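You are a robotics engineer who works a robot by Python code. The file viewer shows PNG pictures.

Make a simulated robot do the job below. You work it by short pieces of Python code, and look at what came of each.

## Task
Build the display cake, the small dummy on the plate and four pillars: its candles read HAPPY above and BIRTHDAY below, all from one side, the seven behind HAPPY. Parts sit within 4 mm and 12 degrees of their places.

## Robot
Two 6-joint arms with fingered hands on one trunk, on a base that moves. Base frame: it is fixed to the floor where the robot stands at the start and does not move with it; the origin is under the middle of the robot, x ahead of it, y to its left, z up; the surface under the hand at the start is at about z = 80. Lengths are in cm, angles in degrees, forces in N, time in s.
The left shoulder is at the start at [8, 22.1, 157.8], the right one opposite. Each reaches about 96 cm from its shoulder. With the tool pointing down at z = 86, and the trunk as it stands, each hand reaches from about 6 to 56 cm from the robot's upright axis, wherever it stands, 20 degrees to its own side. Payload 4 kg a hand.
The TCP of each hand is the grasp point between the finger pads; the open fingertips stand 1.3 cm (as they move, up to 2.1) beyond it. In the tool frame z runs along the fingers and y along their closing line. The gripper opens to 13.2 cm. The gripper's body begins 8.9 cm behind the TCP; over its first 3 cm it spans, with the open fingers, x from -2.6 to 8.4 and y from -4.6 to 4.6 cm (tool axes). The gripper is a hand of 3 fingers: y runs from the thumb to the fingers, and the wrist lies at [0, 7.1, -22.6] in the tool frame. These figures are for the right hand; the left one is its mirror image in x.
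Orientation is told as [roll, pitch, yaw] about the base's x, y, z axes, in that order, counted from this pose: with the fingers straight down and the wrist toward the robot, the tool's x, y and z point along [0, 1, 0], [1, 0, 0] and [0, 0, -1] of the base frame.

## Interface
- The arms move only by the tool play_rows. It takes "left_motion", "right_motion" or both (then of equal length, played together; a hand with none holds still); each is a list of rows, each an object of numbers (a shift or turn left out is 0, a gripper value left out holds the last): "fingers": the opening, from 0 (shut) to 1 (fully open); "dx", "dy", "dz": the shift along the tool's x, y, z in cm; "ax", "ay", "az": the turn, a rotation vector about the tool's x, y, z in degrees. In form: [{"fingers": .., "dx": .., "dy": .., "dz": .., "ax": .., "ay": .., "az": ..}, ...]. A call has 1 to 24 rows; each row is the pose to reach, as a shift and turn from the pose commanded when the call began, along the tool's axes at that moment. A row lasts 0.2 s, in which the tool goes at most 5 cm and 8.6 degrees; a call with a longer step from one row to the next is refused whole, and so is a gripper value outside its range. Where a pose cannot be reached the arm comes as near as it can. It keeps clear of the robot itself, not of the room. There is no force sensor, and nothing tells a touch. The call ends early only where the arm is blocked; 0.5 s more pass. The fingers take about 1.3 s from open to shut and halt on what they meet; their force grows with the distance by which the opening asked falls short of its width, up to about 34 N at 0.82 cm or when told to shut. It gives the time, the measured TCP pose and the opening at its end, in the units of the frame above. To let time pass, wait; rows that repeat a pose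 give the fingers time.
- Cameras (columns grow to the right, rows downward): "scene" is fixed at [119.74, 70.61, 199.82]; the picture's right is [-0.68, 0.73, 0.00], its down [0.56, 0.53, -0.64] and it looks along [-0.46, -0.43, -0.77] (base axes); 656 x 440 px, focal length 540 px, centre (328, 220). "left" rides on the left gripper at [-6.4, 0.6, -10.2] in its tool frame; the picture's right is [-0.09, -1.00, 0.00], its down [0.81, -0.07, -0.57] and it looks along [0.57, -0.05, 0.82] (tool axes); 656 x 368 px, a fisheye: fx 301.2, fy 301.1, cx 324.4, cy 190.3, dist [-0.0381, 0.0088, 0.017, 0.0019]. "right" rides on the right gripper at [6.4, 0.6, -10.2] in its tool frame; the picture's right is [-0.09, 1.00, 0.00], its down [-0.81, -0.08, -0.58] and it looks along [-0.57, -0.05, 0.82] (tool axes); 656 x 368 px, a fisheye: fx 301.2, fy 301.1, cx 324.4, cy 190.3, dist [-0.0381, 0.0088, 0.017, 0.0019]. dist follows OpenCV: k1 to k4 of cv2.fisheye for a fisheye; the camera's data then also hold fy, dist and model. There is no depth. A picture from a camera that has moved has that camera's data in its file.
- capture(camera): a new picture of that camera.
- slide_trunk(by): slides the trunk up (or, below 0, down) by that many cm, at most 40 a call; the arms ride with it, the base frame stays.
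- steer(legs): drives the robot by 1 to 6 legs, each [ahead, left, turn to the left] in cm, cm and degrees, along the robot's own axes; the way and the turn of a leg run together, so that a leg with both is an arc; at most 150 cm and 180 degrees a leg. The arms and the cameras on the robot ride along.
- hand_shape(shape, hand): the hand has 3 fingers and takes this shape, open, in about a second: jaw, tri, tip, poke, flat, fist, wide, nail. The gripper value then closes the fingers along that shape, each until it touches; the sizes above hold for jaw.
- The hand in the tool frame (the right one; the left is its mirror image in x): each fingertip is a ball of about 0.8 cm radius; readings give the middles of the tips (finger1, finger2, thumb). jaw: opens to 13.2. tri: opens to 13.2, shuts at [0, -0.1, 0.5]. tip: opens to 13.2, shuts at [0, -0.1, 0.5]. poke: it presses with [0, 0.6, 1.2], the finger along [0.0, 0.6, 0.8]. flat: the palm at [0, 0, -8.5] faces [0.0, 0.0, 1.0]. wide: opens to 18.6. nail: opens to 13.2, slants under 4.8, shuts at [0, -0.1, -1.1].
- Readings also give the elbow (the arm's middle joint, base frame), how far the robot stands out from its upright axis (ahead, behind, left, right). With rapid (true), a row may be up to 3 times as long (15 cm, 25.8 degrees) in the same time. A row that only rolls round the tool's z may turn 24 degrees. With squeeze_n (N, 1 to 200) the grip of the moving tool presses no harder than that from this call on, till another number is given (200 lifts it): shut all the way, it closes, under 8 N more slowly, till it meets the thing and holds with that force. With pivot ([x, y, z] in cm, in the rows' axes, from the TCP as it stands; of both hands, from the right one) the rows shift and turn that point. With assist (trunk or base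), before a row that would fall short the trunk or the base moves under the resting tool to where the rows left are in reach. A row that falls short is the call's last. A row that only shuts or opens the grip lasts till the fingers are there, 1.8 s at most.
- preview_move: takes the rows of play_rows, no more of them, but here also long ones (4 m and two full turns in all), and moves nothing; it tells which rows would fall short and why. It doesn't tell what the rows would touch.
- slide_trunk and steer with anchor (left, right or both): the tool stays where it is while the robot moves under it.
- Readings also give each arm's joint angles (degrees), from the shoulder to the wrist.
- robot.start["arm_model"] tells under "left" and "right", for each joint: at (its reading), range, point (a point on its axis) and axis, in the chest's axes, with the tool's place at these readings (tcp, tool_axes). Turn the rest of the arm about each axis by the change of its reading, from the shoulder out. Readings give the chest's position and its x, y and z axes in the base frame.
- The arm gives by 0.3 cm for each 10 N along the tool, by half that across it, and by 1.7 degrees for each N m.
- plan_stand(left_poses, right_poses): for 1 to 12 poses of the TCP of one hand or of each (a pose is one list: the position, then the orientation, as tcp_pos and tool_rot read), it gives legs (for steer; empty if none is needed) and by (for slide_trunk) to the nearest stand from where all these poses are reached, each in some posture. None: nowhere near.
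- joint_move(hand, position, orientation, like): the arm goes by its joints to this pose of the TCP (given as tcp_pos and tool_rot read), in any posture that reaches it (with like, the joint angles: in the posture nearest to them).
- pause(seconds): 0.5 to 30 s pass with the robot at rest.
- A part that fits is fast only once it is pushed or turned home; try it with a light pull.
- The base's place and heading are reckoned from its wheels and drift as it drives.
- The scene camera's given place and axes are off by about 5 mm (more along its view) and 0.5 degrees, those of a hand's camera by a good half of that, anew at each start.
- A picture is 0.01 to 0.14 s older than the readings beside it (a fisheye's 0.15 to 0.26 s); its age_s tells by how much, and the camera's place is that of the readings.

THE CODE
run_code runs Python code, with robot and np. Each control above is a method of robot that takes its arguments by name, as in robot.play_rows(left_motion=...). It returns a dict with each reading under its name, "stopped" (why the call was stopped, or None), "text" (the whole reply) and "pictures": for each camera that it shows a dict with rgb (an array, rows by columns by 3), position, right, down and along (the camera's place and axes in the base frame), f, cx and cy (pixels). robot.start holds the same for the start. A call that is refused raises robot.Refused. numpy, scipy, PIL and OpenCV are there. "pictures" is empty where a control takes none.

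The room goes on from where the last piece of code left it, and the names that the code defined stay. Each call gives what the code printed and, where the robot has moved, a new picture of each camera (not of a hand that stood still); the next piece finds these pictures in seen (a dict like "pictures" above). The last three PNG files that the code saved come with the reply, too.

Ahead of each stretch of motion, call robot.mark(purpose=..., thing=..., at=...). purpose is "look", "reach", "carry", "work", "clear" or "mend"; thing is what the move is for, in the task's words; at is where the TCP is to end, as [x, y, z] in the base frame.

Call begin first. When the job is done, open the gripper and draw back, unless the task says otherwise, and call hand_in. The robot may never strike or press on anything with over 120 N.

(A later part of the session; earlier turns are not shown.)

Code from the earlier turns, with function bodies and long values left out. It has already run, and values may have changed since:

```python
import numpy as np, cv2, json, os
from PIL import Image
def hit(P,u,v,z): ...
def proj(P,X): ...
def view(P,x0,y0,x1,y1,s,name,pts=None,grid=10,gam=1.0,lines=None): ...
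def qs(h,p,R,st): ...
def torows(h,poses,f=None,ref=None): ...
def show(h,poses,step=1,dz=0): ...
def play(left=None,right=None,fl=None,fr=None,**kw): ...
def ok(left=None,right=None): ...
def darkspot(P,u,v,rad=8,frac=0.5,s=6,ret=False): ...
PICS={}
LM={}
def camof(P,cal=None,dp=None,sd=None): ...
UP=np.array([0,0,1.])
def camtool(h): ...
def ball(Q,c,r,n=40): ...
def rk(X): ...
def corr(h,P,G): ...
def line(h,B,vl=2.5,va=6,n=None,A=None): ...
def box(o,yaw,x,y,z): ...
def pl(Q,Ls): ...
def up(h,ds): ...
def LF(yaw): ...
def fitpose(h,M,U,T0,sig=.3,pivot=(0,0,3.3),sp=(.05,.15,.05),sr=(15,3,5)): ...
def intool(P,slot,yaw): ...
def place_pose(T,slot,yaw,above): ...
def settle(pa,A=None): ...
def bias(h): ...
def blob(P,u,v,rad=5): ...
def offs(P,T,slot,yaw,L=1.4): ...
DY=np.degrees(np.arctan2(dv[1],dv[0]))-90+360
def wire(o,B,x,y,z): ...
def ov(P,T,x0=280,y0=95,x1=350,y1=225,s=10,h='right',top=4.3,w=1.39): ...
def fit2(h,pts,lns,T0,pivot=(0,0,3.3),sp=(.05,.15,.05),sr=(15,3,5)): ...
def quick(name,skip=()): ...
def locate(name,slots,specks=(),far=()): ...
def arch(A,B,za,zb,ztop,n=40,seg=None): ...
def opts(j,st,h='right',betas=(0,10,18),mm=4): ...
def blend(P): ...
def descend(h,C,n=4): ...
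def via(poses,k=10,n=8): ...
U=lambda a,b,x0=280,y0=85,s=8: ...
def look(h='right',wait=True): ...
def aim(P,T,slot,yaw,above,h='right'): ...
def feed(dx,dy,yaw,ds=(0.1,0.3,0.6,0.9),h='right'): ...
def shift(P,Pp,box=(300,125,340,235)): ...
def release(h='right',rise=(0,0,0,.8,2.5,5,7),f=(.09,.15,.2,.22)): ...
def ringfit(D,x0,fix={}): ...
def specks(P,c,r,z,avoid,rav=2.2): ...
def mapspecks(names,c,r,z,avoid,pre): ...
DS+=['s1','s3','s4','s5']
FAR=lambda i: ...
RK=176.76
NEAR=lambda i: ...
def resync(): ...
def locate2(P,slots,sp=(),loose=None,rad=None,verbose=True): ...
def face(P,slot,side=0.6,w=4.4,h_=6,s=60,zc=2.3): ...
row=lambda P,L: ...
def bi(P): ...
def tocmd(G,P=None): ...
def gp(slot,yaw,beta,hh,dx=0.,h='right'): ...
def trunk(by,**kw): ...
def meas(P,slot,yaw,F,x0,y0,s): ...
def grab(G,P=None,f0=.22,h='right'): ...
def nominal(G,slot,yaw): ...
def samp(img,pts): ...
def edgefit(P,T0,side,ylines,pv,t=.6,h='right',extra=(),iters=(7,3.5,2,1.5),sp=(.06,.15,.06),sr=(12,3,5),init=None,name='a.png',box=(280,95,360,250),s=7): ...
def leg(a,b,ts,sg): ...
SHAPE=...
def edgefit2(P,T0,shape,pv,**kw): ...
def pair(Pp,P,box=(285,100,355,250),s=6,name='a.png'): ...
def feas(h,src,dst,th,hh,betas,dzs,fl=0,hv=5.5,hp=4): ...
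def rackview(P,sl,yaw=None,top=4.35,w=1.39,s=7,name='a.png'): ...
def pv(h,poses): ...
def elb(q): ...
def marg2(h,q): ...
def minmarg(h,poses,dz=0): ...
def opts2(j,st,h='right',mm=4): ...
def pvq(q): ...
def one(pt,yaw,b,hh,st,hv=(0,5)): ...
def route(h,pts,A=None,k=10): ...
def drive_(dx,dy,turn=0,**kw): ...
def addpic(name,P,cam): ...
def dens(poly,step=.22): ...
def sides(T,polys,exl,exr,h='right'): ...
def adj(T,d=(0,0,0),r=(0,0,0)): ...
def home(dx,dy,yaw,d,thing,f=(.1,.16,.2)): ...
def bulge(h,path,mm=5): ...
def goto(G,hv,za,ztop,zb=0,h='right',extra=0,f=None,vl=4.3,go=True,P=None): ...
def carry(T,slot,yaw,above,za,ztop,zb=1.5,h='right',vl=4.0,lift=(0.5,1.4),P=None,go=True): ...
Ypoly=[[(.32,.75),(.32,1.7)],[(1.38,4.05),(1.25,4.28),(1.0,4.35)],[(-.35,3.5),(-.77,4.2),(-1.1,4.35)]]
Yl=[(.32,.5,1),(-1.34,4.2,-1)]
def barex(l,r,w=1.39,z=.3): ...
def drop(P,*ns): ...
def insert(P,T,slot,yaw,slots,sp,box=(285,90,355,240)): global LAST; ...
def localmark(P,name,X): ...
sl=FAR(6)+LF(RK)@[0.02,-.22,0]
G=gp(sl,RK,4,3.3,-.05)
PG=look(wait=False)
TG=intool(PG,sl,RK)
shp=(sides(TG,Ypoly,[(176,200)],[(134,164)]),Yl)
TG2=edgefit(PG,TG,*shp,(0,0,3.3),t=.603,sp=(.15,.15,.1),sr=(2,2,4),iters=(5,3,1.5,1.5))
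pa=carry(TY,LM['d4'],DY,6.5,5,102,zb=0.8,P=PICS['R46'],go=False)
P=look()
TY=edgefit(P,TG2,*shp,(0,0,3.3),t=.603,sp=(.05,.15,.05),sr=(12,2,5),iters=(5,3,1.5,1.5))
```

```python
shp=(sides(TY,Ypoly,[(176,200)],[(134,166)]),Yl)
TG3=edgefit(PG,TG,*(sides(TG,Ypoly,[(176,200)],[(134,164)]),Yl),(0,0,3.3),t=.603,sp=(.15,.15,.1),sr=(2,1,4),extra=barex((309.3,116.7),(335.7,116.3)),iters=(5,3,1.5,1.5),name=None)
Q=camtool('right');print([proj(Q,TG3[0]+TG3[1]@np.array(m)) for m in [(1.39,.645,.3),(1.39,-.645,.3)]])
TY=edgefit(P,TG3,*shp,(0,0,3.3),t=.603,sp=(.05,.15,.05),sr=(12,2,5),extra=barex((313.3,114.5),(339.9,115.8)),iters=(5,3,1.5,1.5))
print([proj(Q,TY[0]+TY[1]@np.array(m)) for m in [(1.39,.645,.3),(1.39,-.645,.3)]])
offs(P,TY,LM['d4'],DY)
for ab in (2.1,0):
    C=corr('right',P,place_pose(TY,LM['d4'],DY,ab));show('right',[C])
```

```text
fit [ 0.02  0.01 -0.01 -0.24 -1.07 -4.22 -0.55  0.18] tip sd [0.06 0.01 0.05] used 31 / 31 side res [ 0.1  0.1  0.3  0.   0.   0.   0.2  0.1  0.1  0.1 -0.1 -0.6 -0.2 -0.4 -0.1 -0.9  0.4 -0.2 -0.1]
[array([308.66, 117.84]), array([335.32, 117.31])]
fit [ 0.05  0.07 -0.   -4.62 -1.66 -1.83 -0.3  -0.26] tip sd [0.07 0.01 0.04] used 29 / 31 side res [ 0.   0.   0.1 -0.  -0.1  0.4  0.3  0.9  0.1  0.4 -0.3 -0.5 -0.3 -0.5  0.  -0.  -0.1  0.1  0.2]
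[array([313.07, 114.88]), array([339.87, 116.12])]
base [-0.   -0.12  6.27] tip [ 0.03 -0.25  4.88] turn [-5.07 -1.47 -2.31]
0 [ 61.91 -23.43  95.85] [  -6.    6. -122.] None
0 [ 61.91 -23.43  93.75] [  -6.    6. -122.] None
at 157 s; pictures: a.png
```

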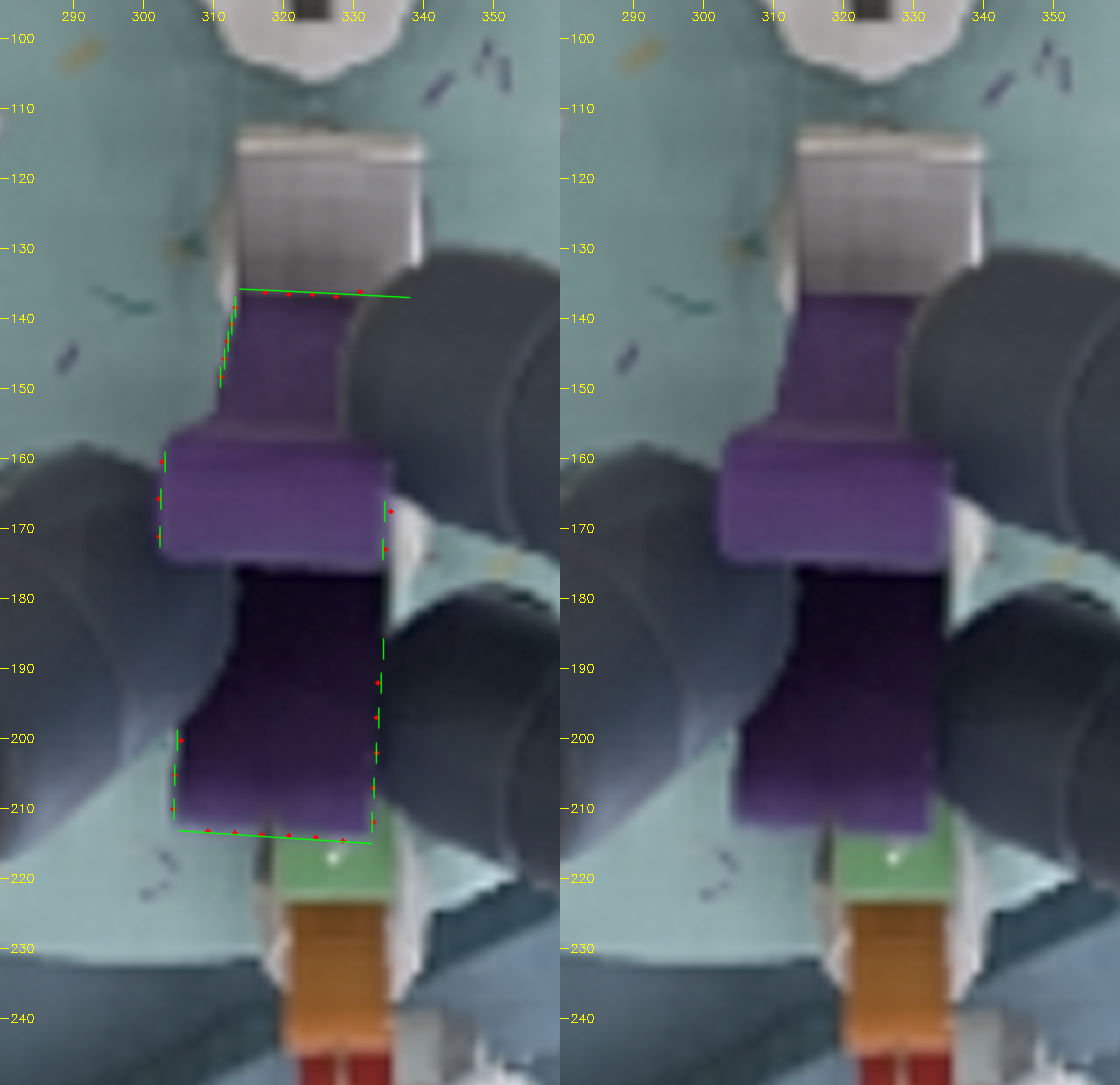

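```python
for dz in (0,-1,-2,-3,-4):
    print(dz)
    for ab in (2.1,0):
        C=corr('right',P,place_pose(TY,LM['d4'],DY,ab));show('right',[C],dz=dz)
C=corr('right',P,place_pose(TY,LM['d4'],DY,2.1));C0=(C[0]-UP*2.2,C[1])
print(robot.preview_move(right_motion=torows('right',[C,C0]))['text'])
```

```text
0
0 [ 61.91 -23.43  95.85] [  -6.    6. -122.] None
0 [ 61.91 -23.43  93.75] [  -6.    6. -122.] None
-1
0 [ 61.91 -23.43  95.85] [  -6.    6. -122.] None
0 [ 61.91 -23.43  93.75] [  -6.    6. -122.] None
-2
0 [ 61.91 -23.43  95.85] [  -6.    6. -122.] (array([ 40.,  54.,  21.,  44., -90.,  78.]), np.float64(19.3))
0 [ 61.91 -23.43  93.75] [  -6.    6. -122.] None
-3
0 [ 61.91 -23.43  95.85] [  -6.    6. -122.] (array([ 40.,  52.,  28.,  44., -93.,  81.]), np.float64(21.6))
0 [ 61.91 -23.43  93.75] [  -6.    6. -122.] None
-4
0 [ 61.91 -23.43  95.85] [  -6.    6. -122.] (array([ 40.,  50.,  32.,  44., -96.,  83.]), np.float64(19.5))
0 [ 61.91 -23.43  93.75] [  -6.    6. -122.] (array([ 40.,  54.,  20.,  44., -90.,  77.]), np.float64(18.4))
right hand would fall short: row 2 (row 2: the arm is stretched; short by 2.3 cm and 0.0 degrees; the last pose is in reach with the trunk moved by -5.0 cm; with assist the robot looks for a place from which the rows are in reach)
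right fingertips at the last pose, as now bent (base frame): [[62.2, -24.9, 93.0], [60.2, -23.5, 93.3], [62.4, -22.2, 93.5]]
at 157 s; pictures: scene
```

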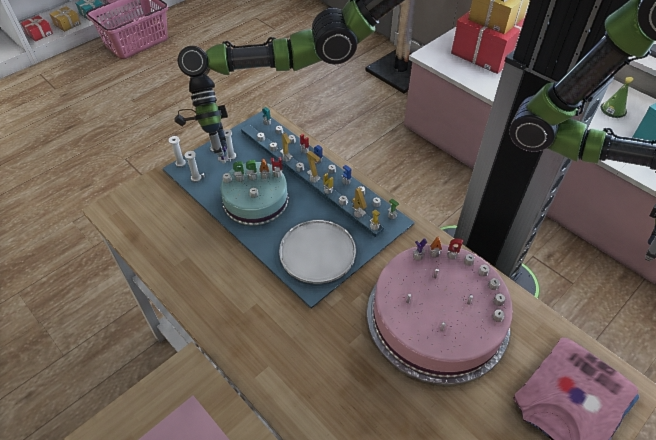

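```python
for st in [(2.4,32.2,-.8,150.8),(2.4,32.2,-.8,147),(2.4,32.2,-.8,144.5),(2.4,29,-.8,150.8),(2.4,29,-.8,147),(2.4,27,-.8,150.8),(2.4,27,-.8,147),(2.4,24,-.8,150.8)]:
    o=qs('right',*C0,st)
    print(st,'Y j3',o[0].round(0) if o else None)
    for j in 'HITRB': print('   ',j,opts2(j,st)[:3])
```

```text
(2.4, 32.2, -0.8, 150.8) Y j3 None
    H [(251, 0, 5, 35), (252, 0, 12, 30), (253, 0, 18, 26)]
    I [(84, 0, 0, 7), (90, 0, 6, 7)]
    T [(37, 0, 0, 21), (47, 0, 6, 14)]
    R [(147, 180, 10, 5), (148, 180, 4, 7), (199, 0, 10, 14)]
    B [(174, 0, 18, 10), (175, 0, 10, 9)]
(2.4, 32.2, -0.8, 147) Y j3 None
    H [(257, 0, 5, 30), (258, 0, 12, 25), (260, 0, 18, 21)]
    I [(87, 0, 6, 5)]
    T [(36, 0, 0, 17), (44, 0, 6, 13)]
    R [(208, 0, 10, 14), (209, 0, 4, 11)]
    B [(182, 0, 18, 6)]
(2.4, 32.2, -0.8, 144.5) Y j3 [ 40.  51.  32.  44. -96.  82.]
    H [(262, 0, 5, 26), (263, 0, 12, 22), (264, 0, 18, 18)]
    I []
    T [(35, 0, 0, 14), (43, 0, 6, 12)]
    R [(213, 0, 10, 12), (215, 0, 4, 8)]
    B []
(2.4, 29, -0.8, 150.8) Y j3 [ 38.  53.  15.  44. -84.  74.]
    H [(250, 0, 5, 36), (251, 0, 12, 31), (252, 0, 18, 27)]
    I [(81, 0, 0, 10), (86, 0, 6, 11)]
    T [(31, 0, 0, 22), (38, 0, 6, 24)]
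    R [(147, 180, 10, 8), (149, 180, 4, 6), (199, 0, 10, 19)]
    B [(170, 0, 18, 5)]
(2.4, 29, -0.8, 147) Y j3 [ 38.  45.  38.  44. -95.  84.]
    H [(257, 0, 5, 31), (257, 0, 12, 26), (258, 0, 18, 22)]
    I [(79, 0, 0, 5), (83, 0, 6, 6)]
    T [(30, 0, 0, 18), (36, 0, 6, 18)]
    R [(208, 0, 10, 15), (209, 0, 4, 12)]
    B [(180, 0, 18, 8), (181, 0, 10, 6)]
(2.4, 27, -0.8, 150.8) Y j3 [ 37.  45.  32.  44. -89.  81.]
    H [(250, 0, 5, 37), (250, 0, 12, 32), (251, 0, 18, 27)]
    I [(80, 0, 0, 6), (84, 0, 6, 13)]
    T [(28, 0, 0, 23), (34, 0, 6, 25)]
    R [(146, 180, 10, 6), (199, 0, 10, 20), (200, 0, 4, 17)]
    B []
(2.4, 27, -0.8, 147) Y j3 [ 37.  41.  45.  45. -96.  88.]
    H [(257, 0, 5, 32), (257, 0, 12, 27), (257, 0, 18, 23)]
    I [(78, 0, 0, 7), (81, 0, 6, 8)]
    T [(27, 0, 0, 18), (32, 0, 6, 19)]
    R [(207, 0, 10, 15), (208, 0, 4, 12)]
    B [(178, 0, 18, 6)]
(2.4, 24, -0.8, 150.8) Y j3 [ 34.  39.  43.  45. -91.  86.]
    H [(249, 0, 12, 33), (250, 0, 5, 27), (250, 0, 18, 29)]
    I []
    T [(25, 0, 0, 24), (29, 0, 6, 27)]
    R [(199, 0, 4, 19), (199, 0, 10, 21)]
    B []
at 157 s; pictures: none, as the robot has not moved
```

```python
drive_(0,-5,anchor='right')
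P=look();locate2(P,['d4','d5'],DS,.3);LAST=P
TY=edgefit(P,TY,*shp,(0,0,3.3),t=.603,sp=(.03,.15,.03),sr=(12,1,5),iters=(3,1.5,1.5))
offs(P,TY,LM['d4'],DY)
for ab in (2.1,0):
    C=corr('right',P,place_pose(TY,LM['d4'],DY,ab));show('right',[C])
```

```text
t 158.8 base [2.67, 27.17, -0.8] [ 61.94 -22.85  99.94] [11.45 70.16 96.22]
R50 specks 7 marks 9 rms 0.27 DP [ 0.08  0.07 -0.12 -0.07  0.15  0.05] sd [0.09 0.08 0.1 ]
fit [ 0.01  0.    0.01 -0.04  0.15 -0.05 -0.29 -0.32] tip sd [0.06 0.01 0.03] used 30 / 31 side res [-0.1 -0.   0.1 -0.1 -0.   0.3  0.3  0.7  0.3  0.7  0.3 -0.5 -0.1 -0.4 -0.2 -0.  -0.2  0.1  0.2]
base [ 0.01 -0.01  6.29] tip [ 0.04 -0.14  4.9 ] turn [-5.21 -1.28 -2.39]
0 [ 61.79 -23.16  95.75] [  -6.    5. -122.] (array([ 36.,  42.,  42.,  45., -94.,  85.]), np.float64(21.4))
0 [ 61.79 -23.16  93.65] [  -6.    5. -122.] (array([ 36.,  44.,  34.,  45., -90.,  82.]), np.float64(25.2))
at 159 s; pictures: scene, left, a.png
```

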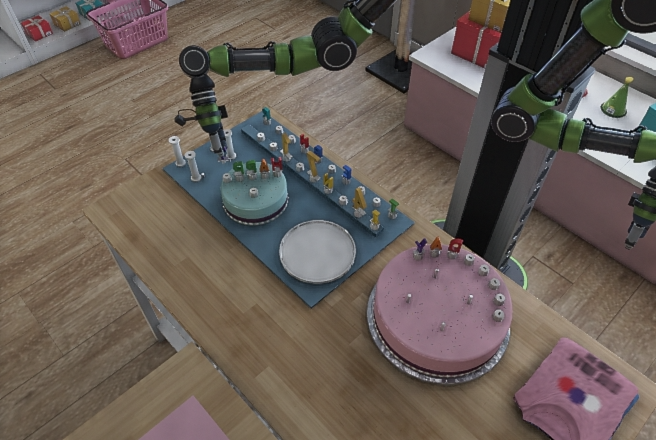

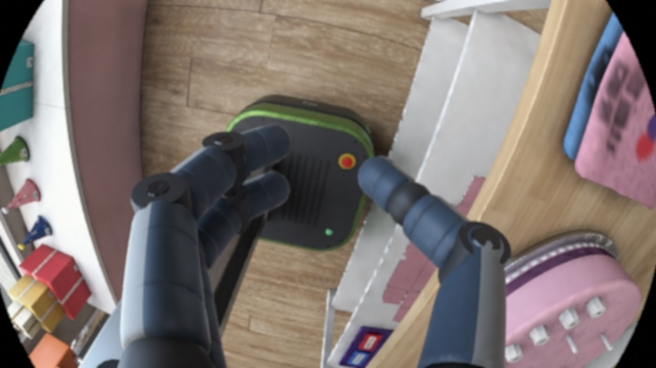

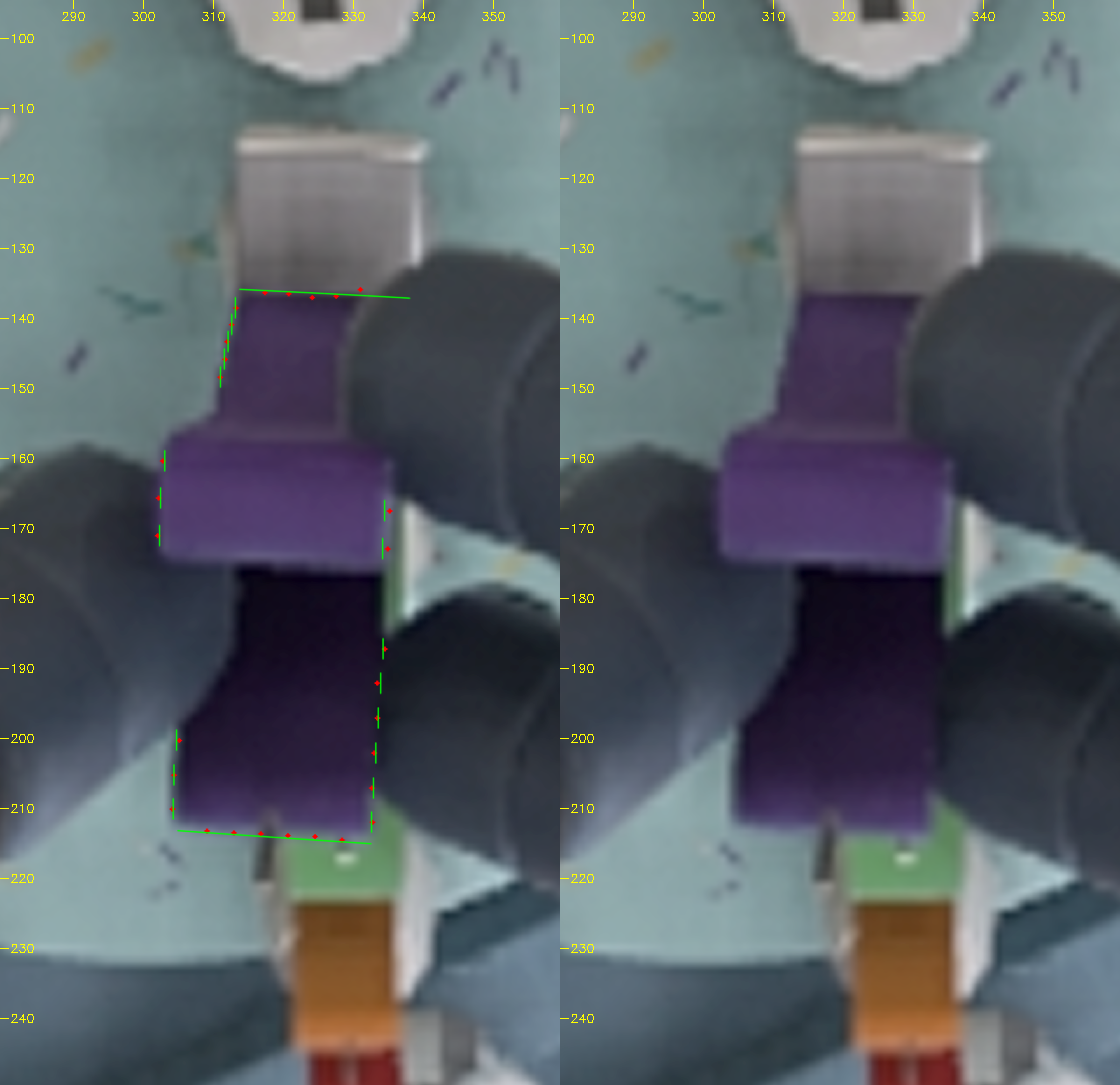

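```python
P0=P
aim(P,TY,LM['d4'],DY,2.1)
P=look();locate2(P,[],DS,.12);LAST=P
TY1=edgefit(P,TY,*shp,(0,0,3.3),t=.603,sp=(.03,.15,.03),sr=(12,1,5),iters=(3,1.5,1.5))
o,M=offs(P,TY1,LM['d4'],DY)
Q=camof(P)
view(P,150,20,450,260,4,'b.png',gam=.8,pts=[proj(Q,LM[n]) for n in DS+['d4','d5']],grid=20)
```

```text
move [-0.15 -0.31 -4.19] [ 4.89 -2.2   2.39]
right t 160.3 at [ 61.85 -23.24  95.61] [-6.1, 5.5, -122.2] err [ 0.06 -0.08 -0.14] [ 0.03  0.04 -0.04] gap 0.74 q [ 37.  41.  43.  45. -94.  86.] chest [3.04, 27.17, 150.69]
R51 specks 9 marks 9 rms 0.21 DP [ 0.03  0.1  -0.09  0.02  0.02  0.01] sd [0.04 0.04 0.06]
fit [ 0.01  0.    0.   -1.06 -0.8   0.23  0.23 -0.06] tip sd [0.06 0.01 0.03] used 30 / 31 side res [ 0.1 -0.1 -0.1  0.  -0.1  0.2  0.3  1.1  0.3  0.4 -0.3 -0.4  0.1 -0.9  0.  -0.2 -0.1  0.1 -0.1]
base [ 0.05 -0.13  1.98] tip [ 0.06 -0.15  0.58] turn [-0.84 -0.71  0.06]
at 161 s; pictures: scene, right, a.png, b.png
```

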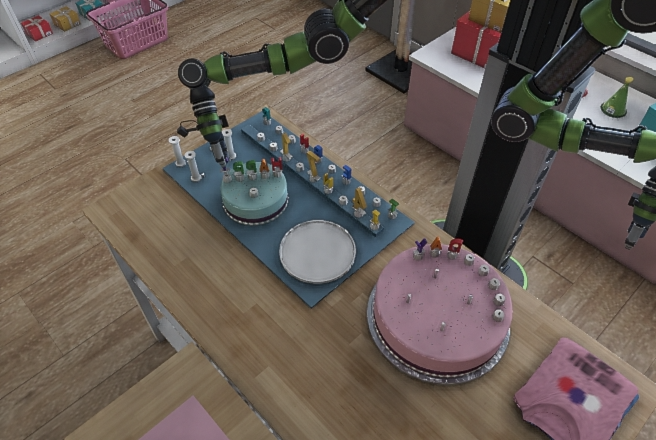

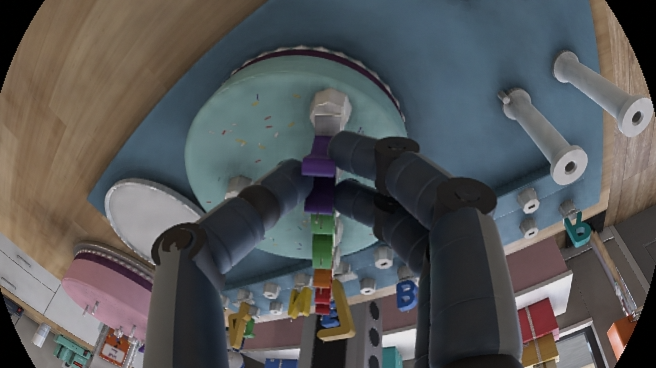

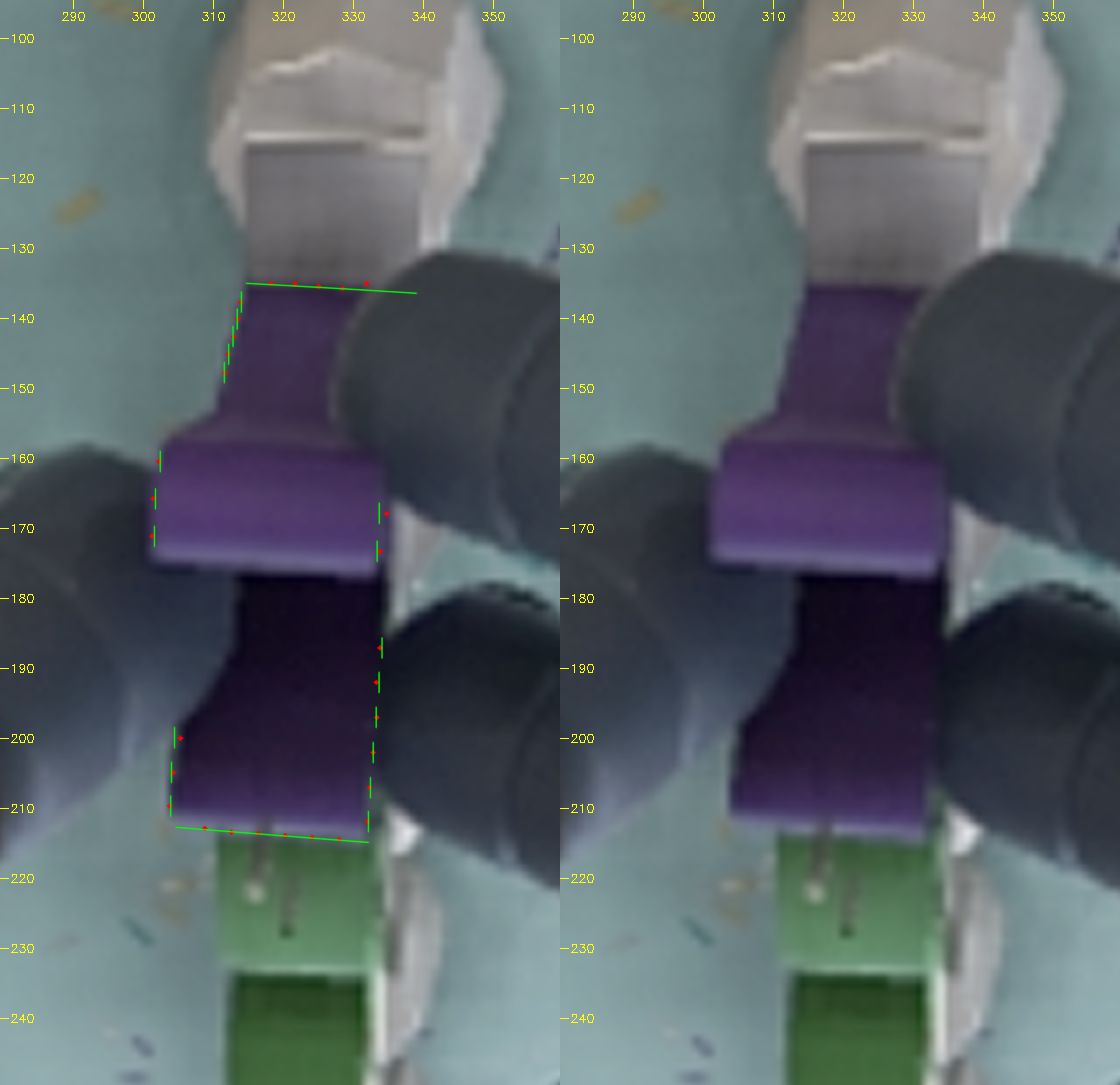

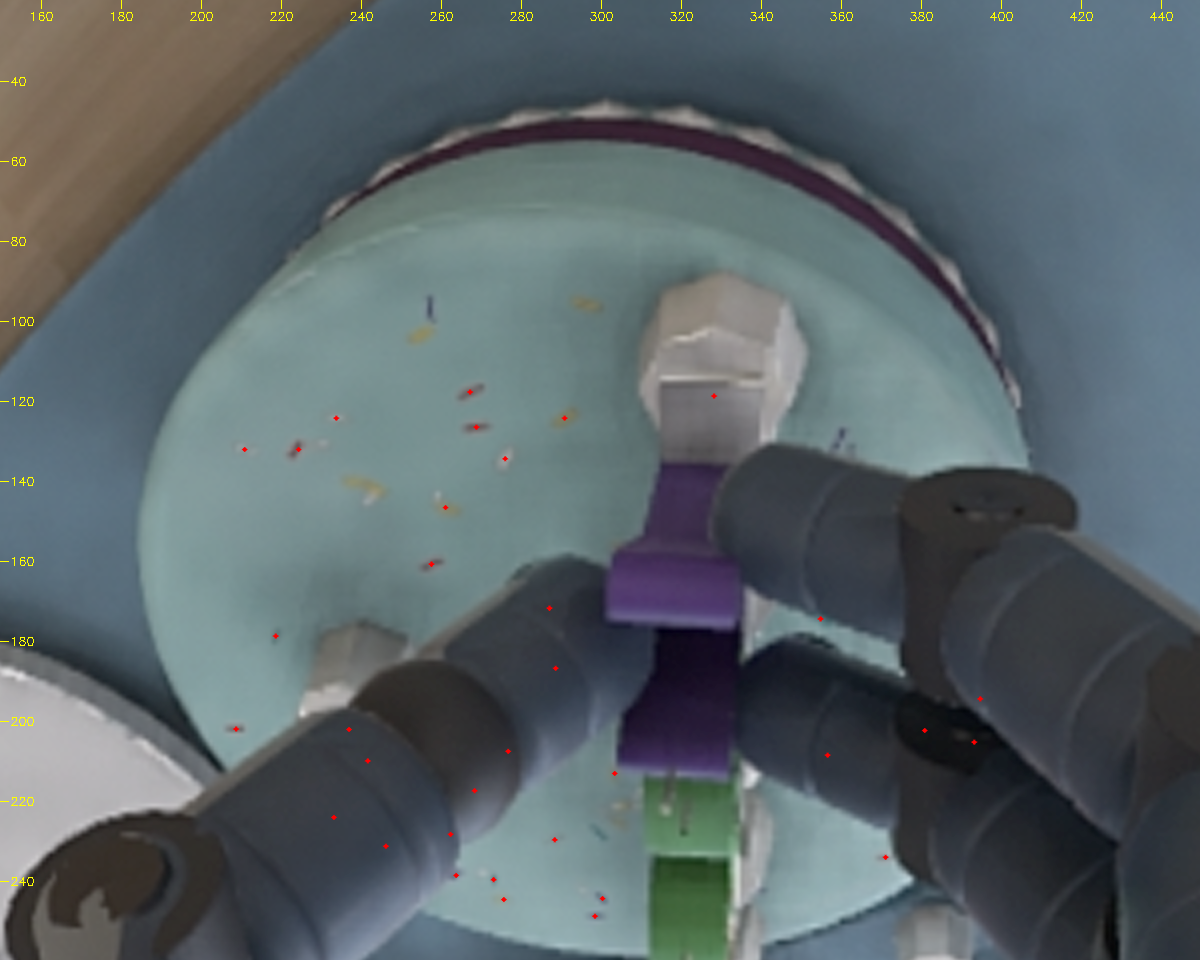

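```python
P1=P;tip=o+M@[0,0,-1.5]
feed(-.6*tip[0],-.75*tip[1],DY,np.array([0.05,.25,.55,.85,1.12])*(o[2]-.92)/1.12)
P=look();locate2(P,[],DS,.12);LAST=P
TY2=edgefit(P,TY1,*shp,(0,0,3.3),t=.603,sp=(.03,.15,.05),sr=(12,2,5),iters=(3,1.5,1.5),name=None)
o,M=offs(P,TY2,LM['d4'],DY)
pair(P1,P,(285,80,360,240),7)
```

```text
right t 162.2 at [ 61.89 -23.13  94.71] [-6.1, 5.5, -122.2] err [ 0.06 -0.08  0.02] [ 0.03  0.04 -0.04] gap 0.75 q [ 37.  42.  40.  45. -92.  84.] chest [3.01, 27.2, 150.69]
R52 specks 8 marks 8 rms 0.21 DP [-0.02  0.05 -0.09 -0.02 -0.03  0.07] sd [0.04 0.04 0.06]
fit [ 0.   -0.    0.02  0.4   0.56  0.08 -0.2  -0.1 ] tip sd [0.08 0.01 0.03] used 29 / 31 side res [ 0.1 -0.1  0.1 -0.1 -0.   0.1  0.1  0.3  0.3  0.2  0.1 -0.3 -0.3 -0.4 -0.4 -0.1  0.2  0.2  0.1]
base [ 0.05 -0.04  1.11] tip [ 0.06 -0.05 -0.29] turn [-0.48 -0.25  0.17]
at 163 s; pictures: scene, right, a.png
```

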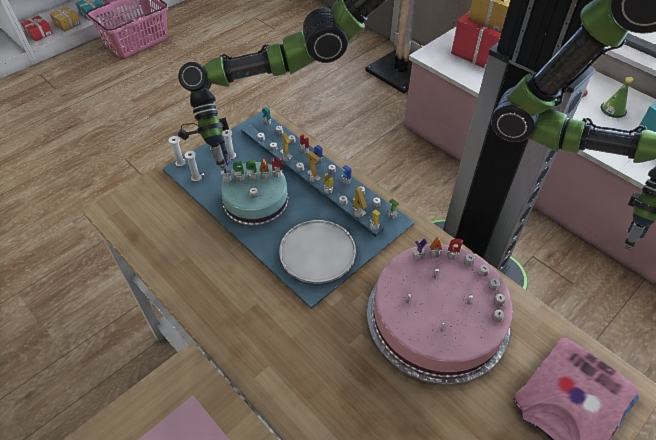

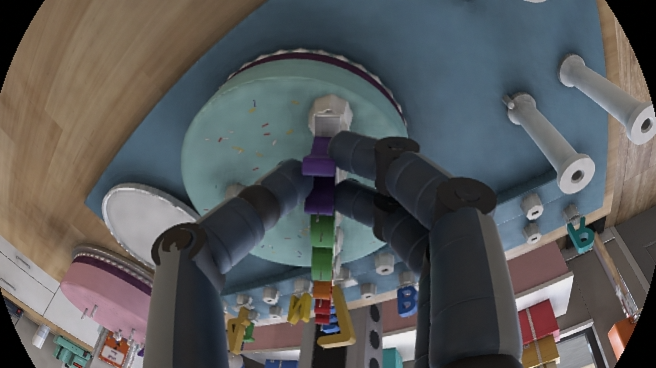

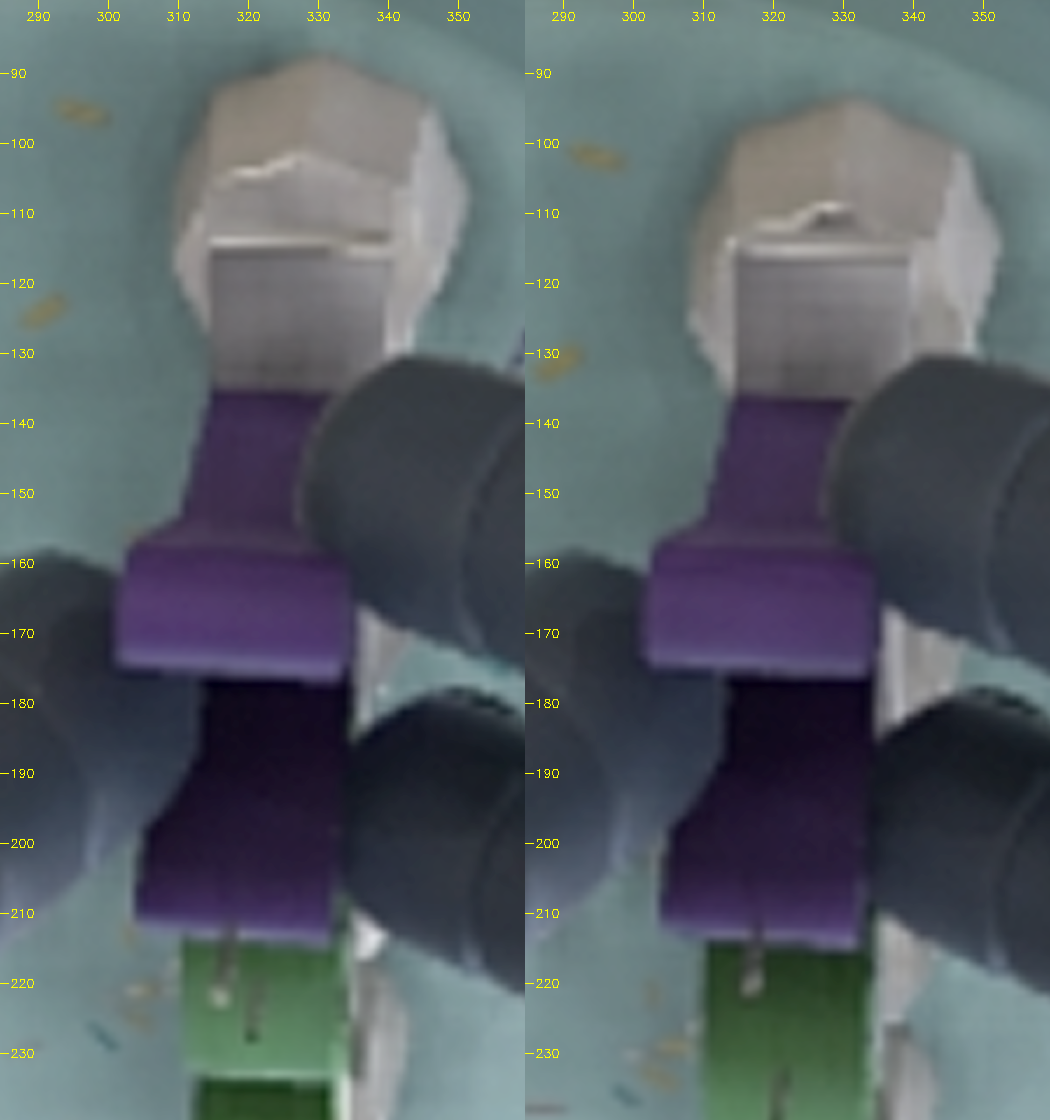

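```python
home(-.02,.02,DY,o[2]+.08,'Y candle for HAPPY')
P=look();locate2(P,[],DS,.12);LAST=P
Q=camof(P)
view(P,270,80,370,260,6,'a.png',gam=.8,lines=pl(Q,wire(LM['d4'],LF(DY),(-1.39,1.39),(-.62,.62),(0.3,4.35))))
```

```text
right t 163.7 at [ 61.8  -23.11  93.51] [-6.1, 5.5, -122.2] err [-0.03 -0.09  0.01] [ 0.03  0.04 -0.04] gap 0.75 q [ 37.  43.  36.  45. -90.  82.] chest [3.01, 27.2, 150.7]
right t 165.3 at [ 61.8  -23.12  93.46] [-6.1, 5.5, -122.3] err [-0.03 -0.1  -0.04] [ 0.03  0.04 -0.14] gap 2.66 q [ 37.  43.  36.  45. -90.  82.] chest [3.02, 27.19, 150.69]
  res R53 t8 [1.12 0.47]
  res R53 t19 [ 0.9  -0.01]
R53 specks 12 marks 12 rms 0.31 DP [ 0.08  0.05 -0.02  0.02 -0.05  0.07] sd [0.03 0.03 0.05]
at 166 s; pictures: scene, right, a.png
```

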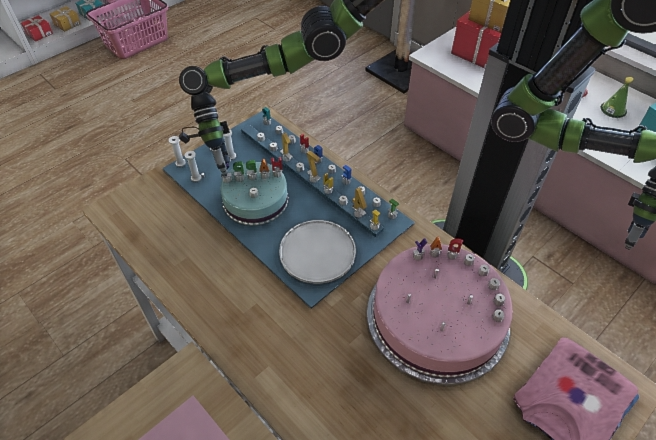

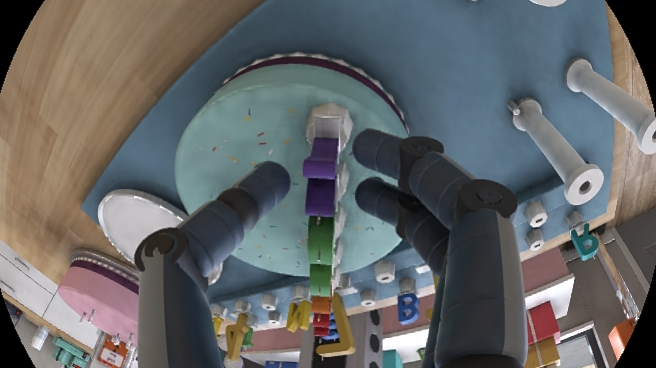

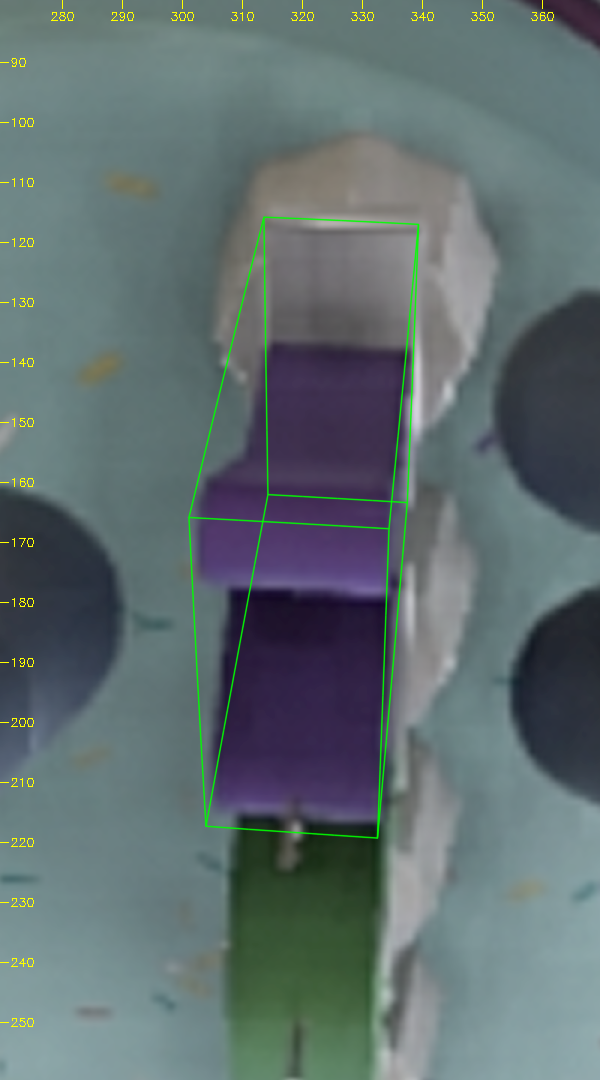

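```python
sl=NEAR(3);G=gp(sl,RK,5,2.33,0);print(sl,G[0],FAR(2))
pa=goto(G,5,5.0,99,zb=5.5,go=False);print(ok(right=pa))
```

```text
[ 33.13 -20.75  82.57] [ 33.08 -20.79  85.33] [ 40.62 -21.16  84.13]
bulge 0 margin 8.2
0 [ 61.83 -23.02  95.65] [  -6.    5. -122.] (array([ 36.,  41.,  42.,  45., -93.,  86.]), np.float64(21.5))
1 [ 59.95 -22.86  98.68] [  -6.    5. -126.] (array([ 37.,  35.,  58.,  45., -99.,  95.]), np.float64(16.4))
2 [ 56.19 -22.54  98.98] [  -6.    4. -134.] (array([ 40.,  27.,  73.,  45., -99., 103.]), np.float64(16.1))
3 [ 52.42 -22.22  99.  ] [  -6.    4. -142.] (array([ 42.,  20.,  83.,  44., -98., 110.]), np.float64(16.9))
4 [ 48.65 -21.9   99.  ] [  -6.    3. -150.] (array([ 45.,  14.,  93.,  43., -97., 116.]), np.float64(18.2))
5 [ 44.88 -21.58  99.  ] [  -6.    2. -158.] (array([ 47.,   8., 101.,  41., -95., 121.]), np.float64(19.7))
6 [ 41.11 -21.26  99.  ] [  -6.    1. -166.] (array([ 51.,   2., 108.,  39., -94., 125.]), np.float64(21.4))
7 [ 37.34 -20.94  98.74] [  -6.    1. -174.] (array([ 54.,  -3., 113.,  37., -91., 128.]), np.float64(23.6))
8 [ 33.8  -20.64  96.65] [ -5.   0. 179.] (array([ 58.,  -9., 115.,  36., -87., 128.]), np.float64(28.3))
9 [ 32.91 -20.56  92.57] [ -5.  -0. 177.] (array([ 59., -11., 110.,  36., -81., 125.]), np.float64(34.4))
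10 [ 32.91 -20.56  90.42] [ -5.  -0. 177.] (array([ 59., -11., 107.,  36., -78., 123.]), np.float64(37.3))
right 11 rows (12.0, 0) every row is in reach
True
at 166 s; pictures: scene
```

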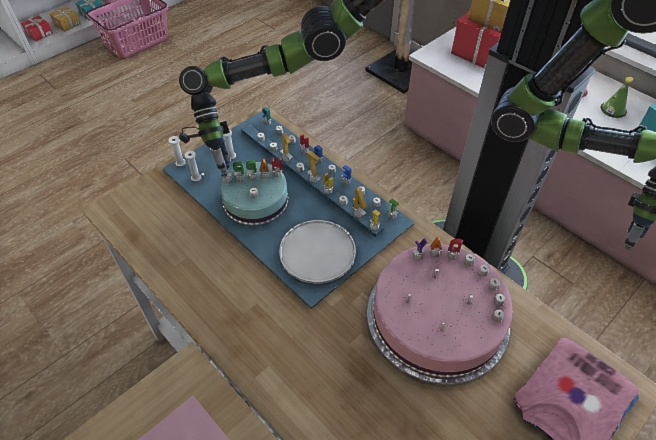

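```python
robot.mark(purpose='reach',thing='H candle for BIRTHDAY',at=[float(x) for x in G[0]])
goto(G,5,5.5,99,zb=5.5,f=.22)
P=look();LAST=P
Q=camof(P)
pts=[proj(Q,LM[n]) for n in ('f0','f1','n1')]+[proj(Q,x) for x in (NEAR(2),NEAR(5),FAR(3))]
view(P,0,0,656,368,2,'b.png',pts=pts,grid=50)
VW=rackview(P,sl)
print(SHAPE.keys())
```

```text
bulge 0 margin 8.2
right 12 rows (11.7, 0) every row is in reach
right t 169.2 at [ 32.93 -20.91  90.24] [-5.2, -0.1, 176.7] err [ 0.02 -0.35 -0.18] [ 0.21  0.06 -0.14] gap 2.89 q [ 60. -10. 106.  36. -78. 122.] chest [2.84, 27.14, 150.78]
view origin 271 52 7
dict_keys(['A', 'D'])
at 170 s; pictures: scene, right, b.png, a.png
```

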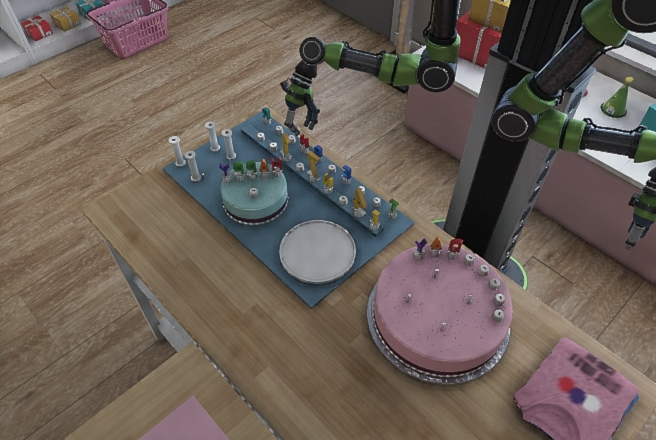

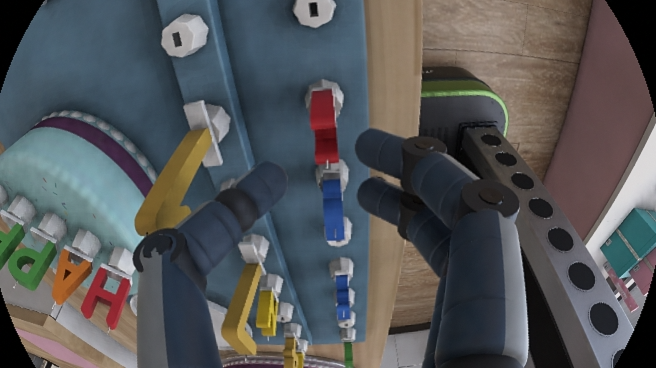

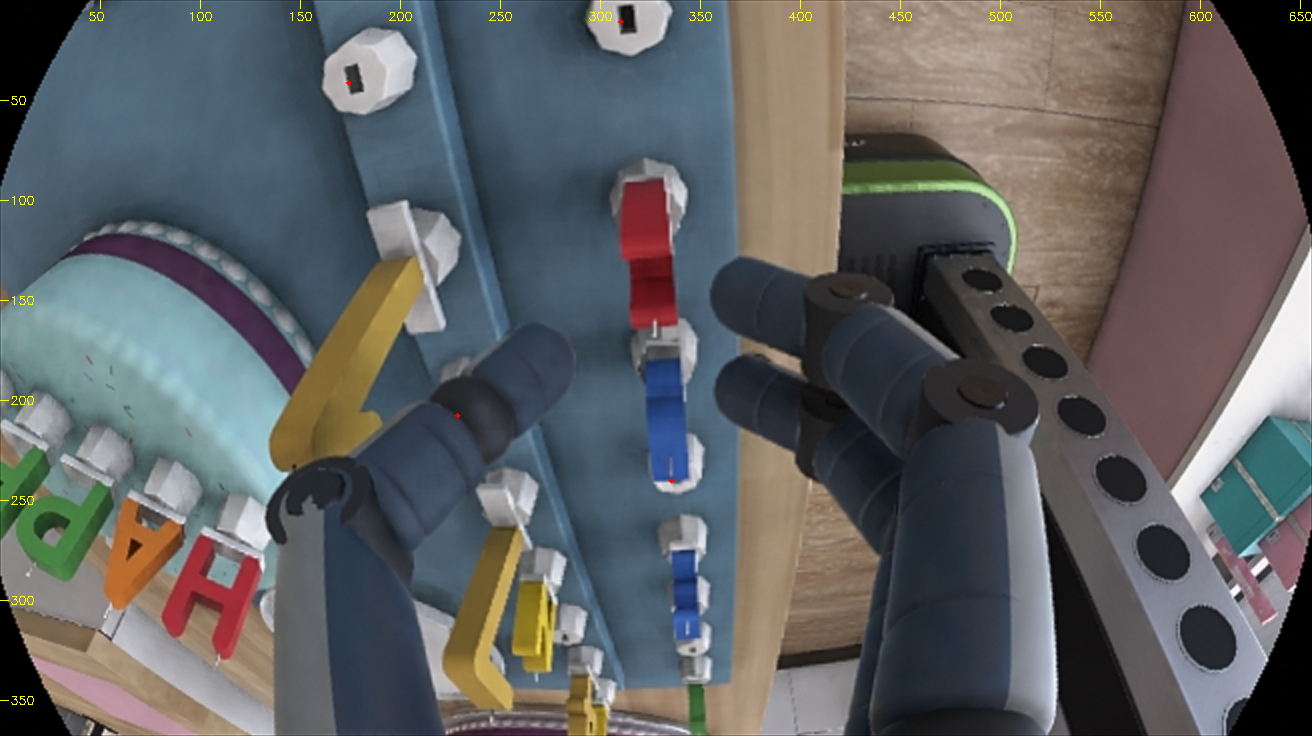

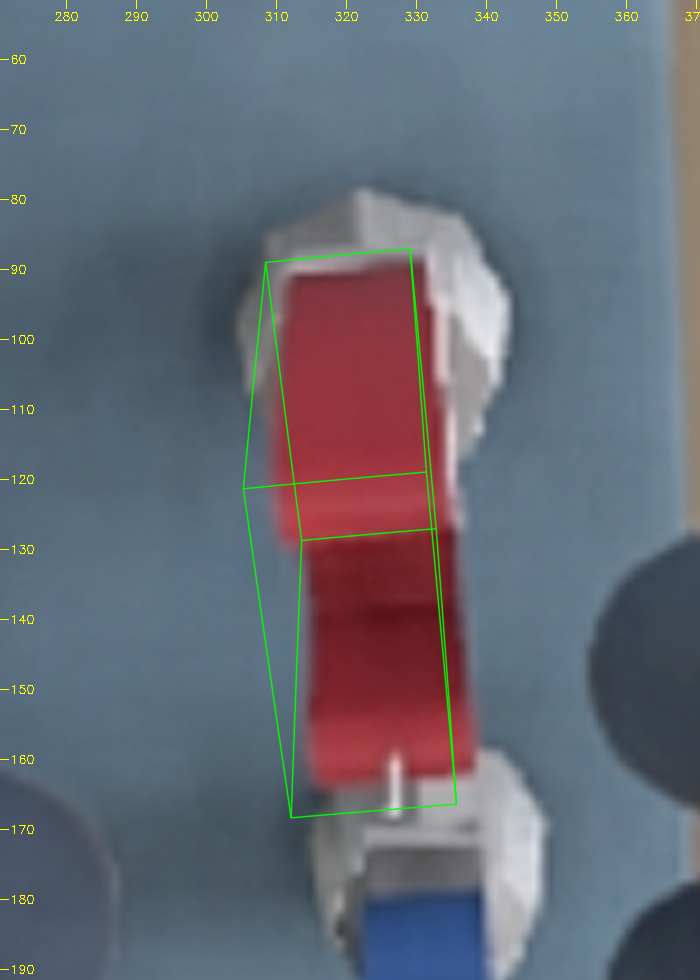

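```python
m=meas(P,sl,RK,{'nbL':((287,276),.45),'nbR':((429,262),.45),'ntL':((274,500),4.2),'ntR':((449,490),4.2),'ftL':((313,787),4.17),'ftR':((476,772),4.17)},*VW)
for n_,X,(u,v) in (('f1',LM['f1'],(176,39)),('n2',NEAR(2),(313,9))):
    uu=darkspot(P,u,v,9);print(n_,LF(RK).T@(hit(camof(P),*uu,X[2])-X))
```

```text
nbL [1.41 0.42 0.45]
nbR [ 1.42 -0.77  0.45]
ntL [1.2  0.44 4.2 ]
ntR [ 1.16 -0.76  4.2 ]
ftL [-1.26  0.44  4.17]
ftR [-1.24 -0.79  4.17]
f1 [ 0.06 -0.2   0.  ]
n2 [ 0.06 -0.18  0.  ]
at 170 s; pictures: none, as the robot has not moved
```

```python
sl=NEAR(3)+LF(RK)@[0.05,-.18,0]
G=gp(sl,RK,5,2.33,0)
grab(G,P)
PG=look(wait=False);TG=intool(PG,sl,RK)
Hpoly=[[(1.39,.7),(1.39,4.0),(1.25,4.27),(.95,4.33)],[(-.73,3.4),(-.73,4.0),(-.87,4.27),(-1.1,4.35)]];Hl=[(1.39,.47,1),(-1.33,4.2,-1)]
Q=camtool('right')
view(PG,280,95,360,250,7,'a.png',gam=.8,pts=[proj(Q,TG[0]+TG[1]@[a,sg*.6,b]) for a,b,sg in sides(TG,Hpoly,[],[])],lines=pl(Q,[[TG[0]+TG[1]@[a,-.6,b],TG[0]+TG[1]@[a,.6,b]] for a,b,_ in Hl]))
```

```text
right t 172.4 at [ 32.76 -20.4   85.52] [-4.7, 0.2, 176.8] err [ 0.06 -0.03 -0.07] [-0.1  -0.09  0.03] gap 1.01 q [ 60. -10.  98.  38. -71. 117.] chest [2.83, 27.15, 150.78]
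[[1.24, 1.15, 0.51], [-1.26, 1.17, 0.48], [-0.03, -1.28, 0.35]]
at 172 s; pictures: scene, right, a.png
```

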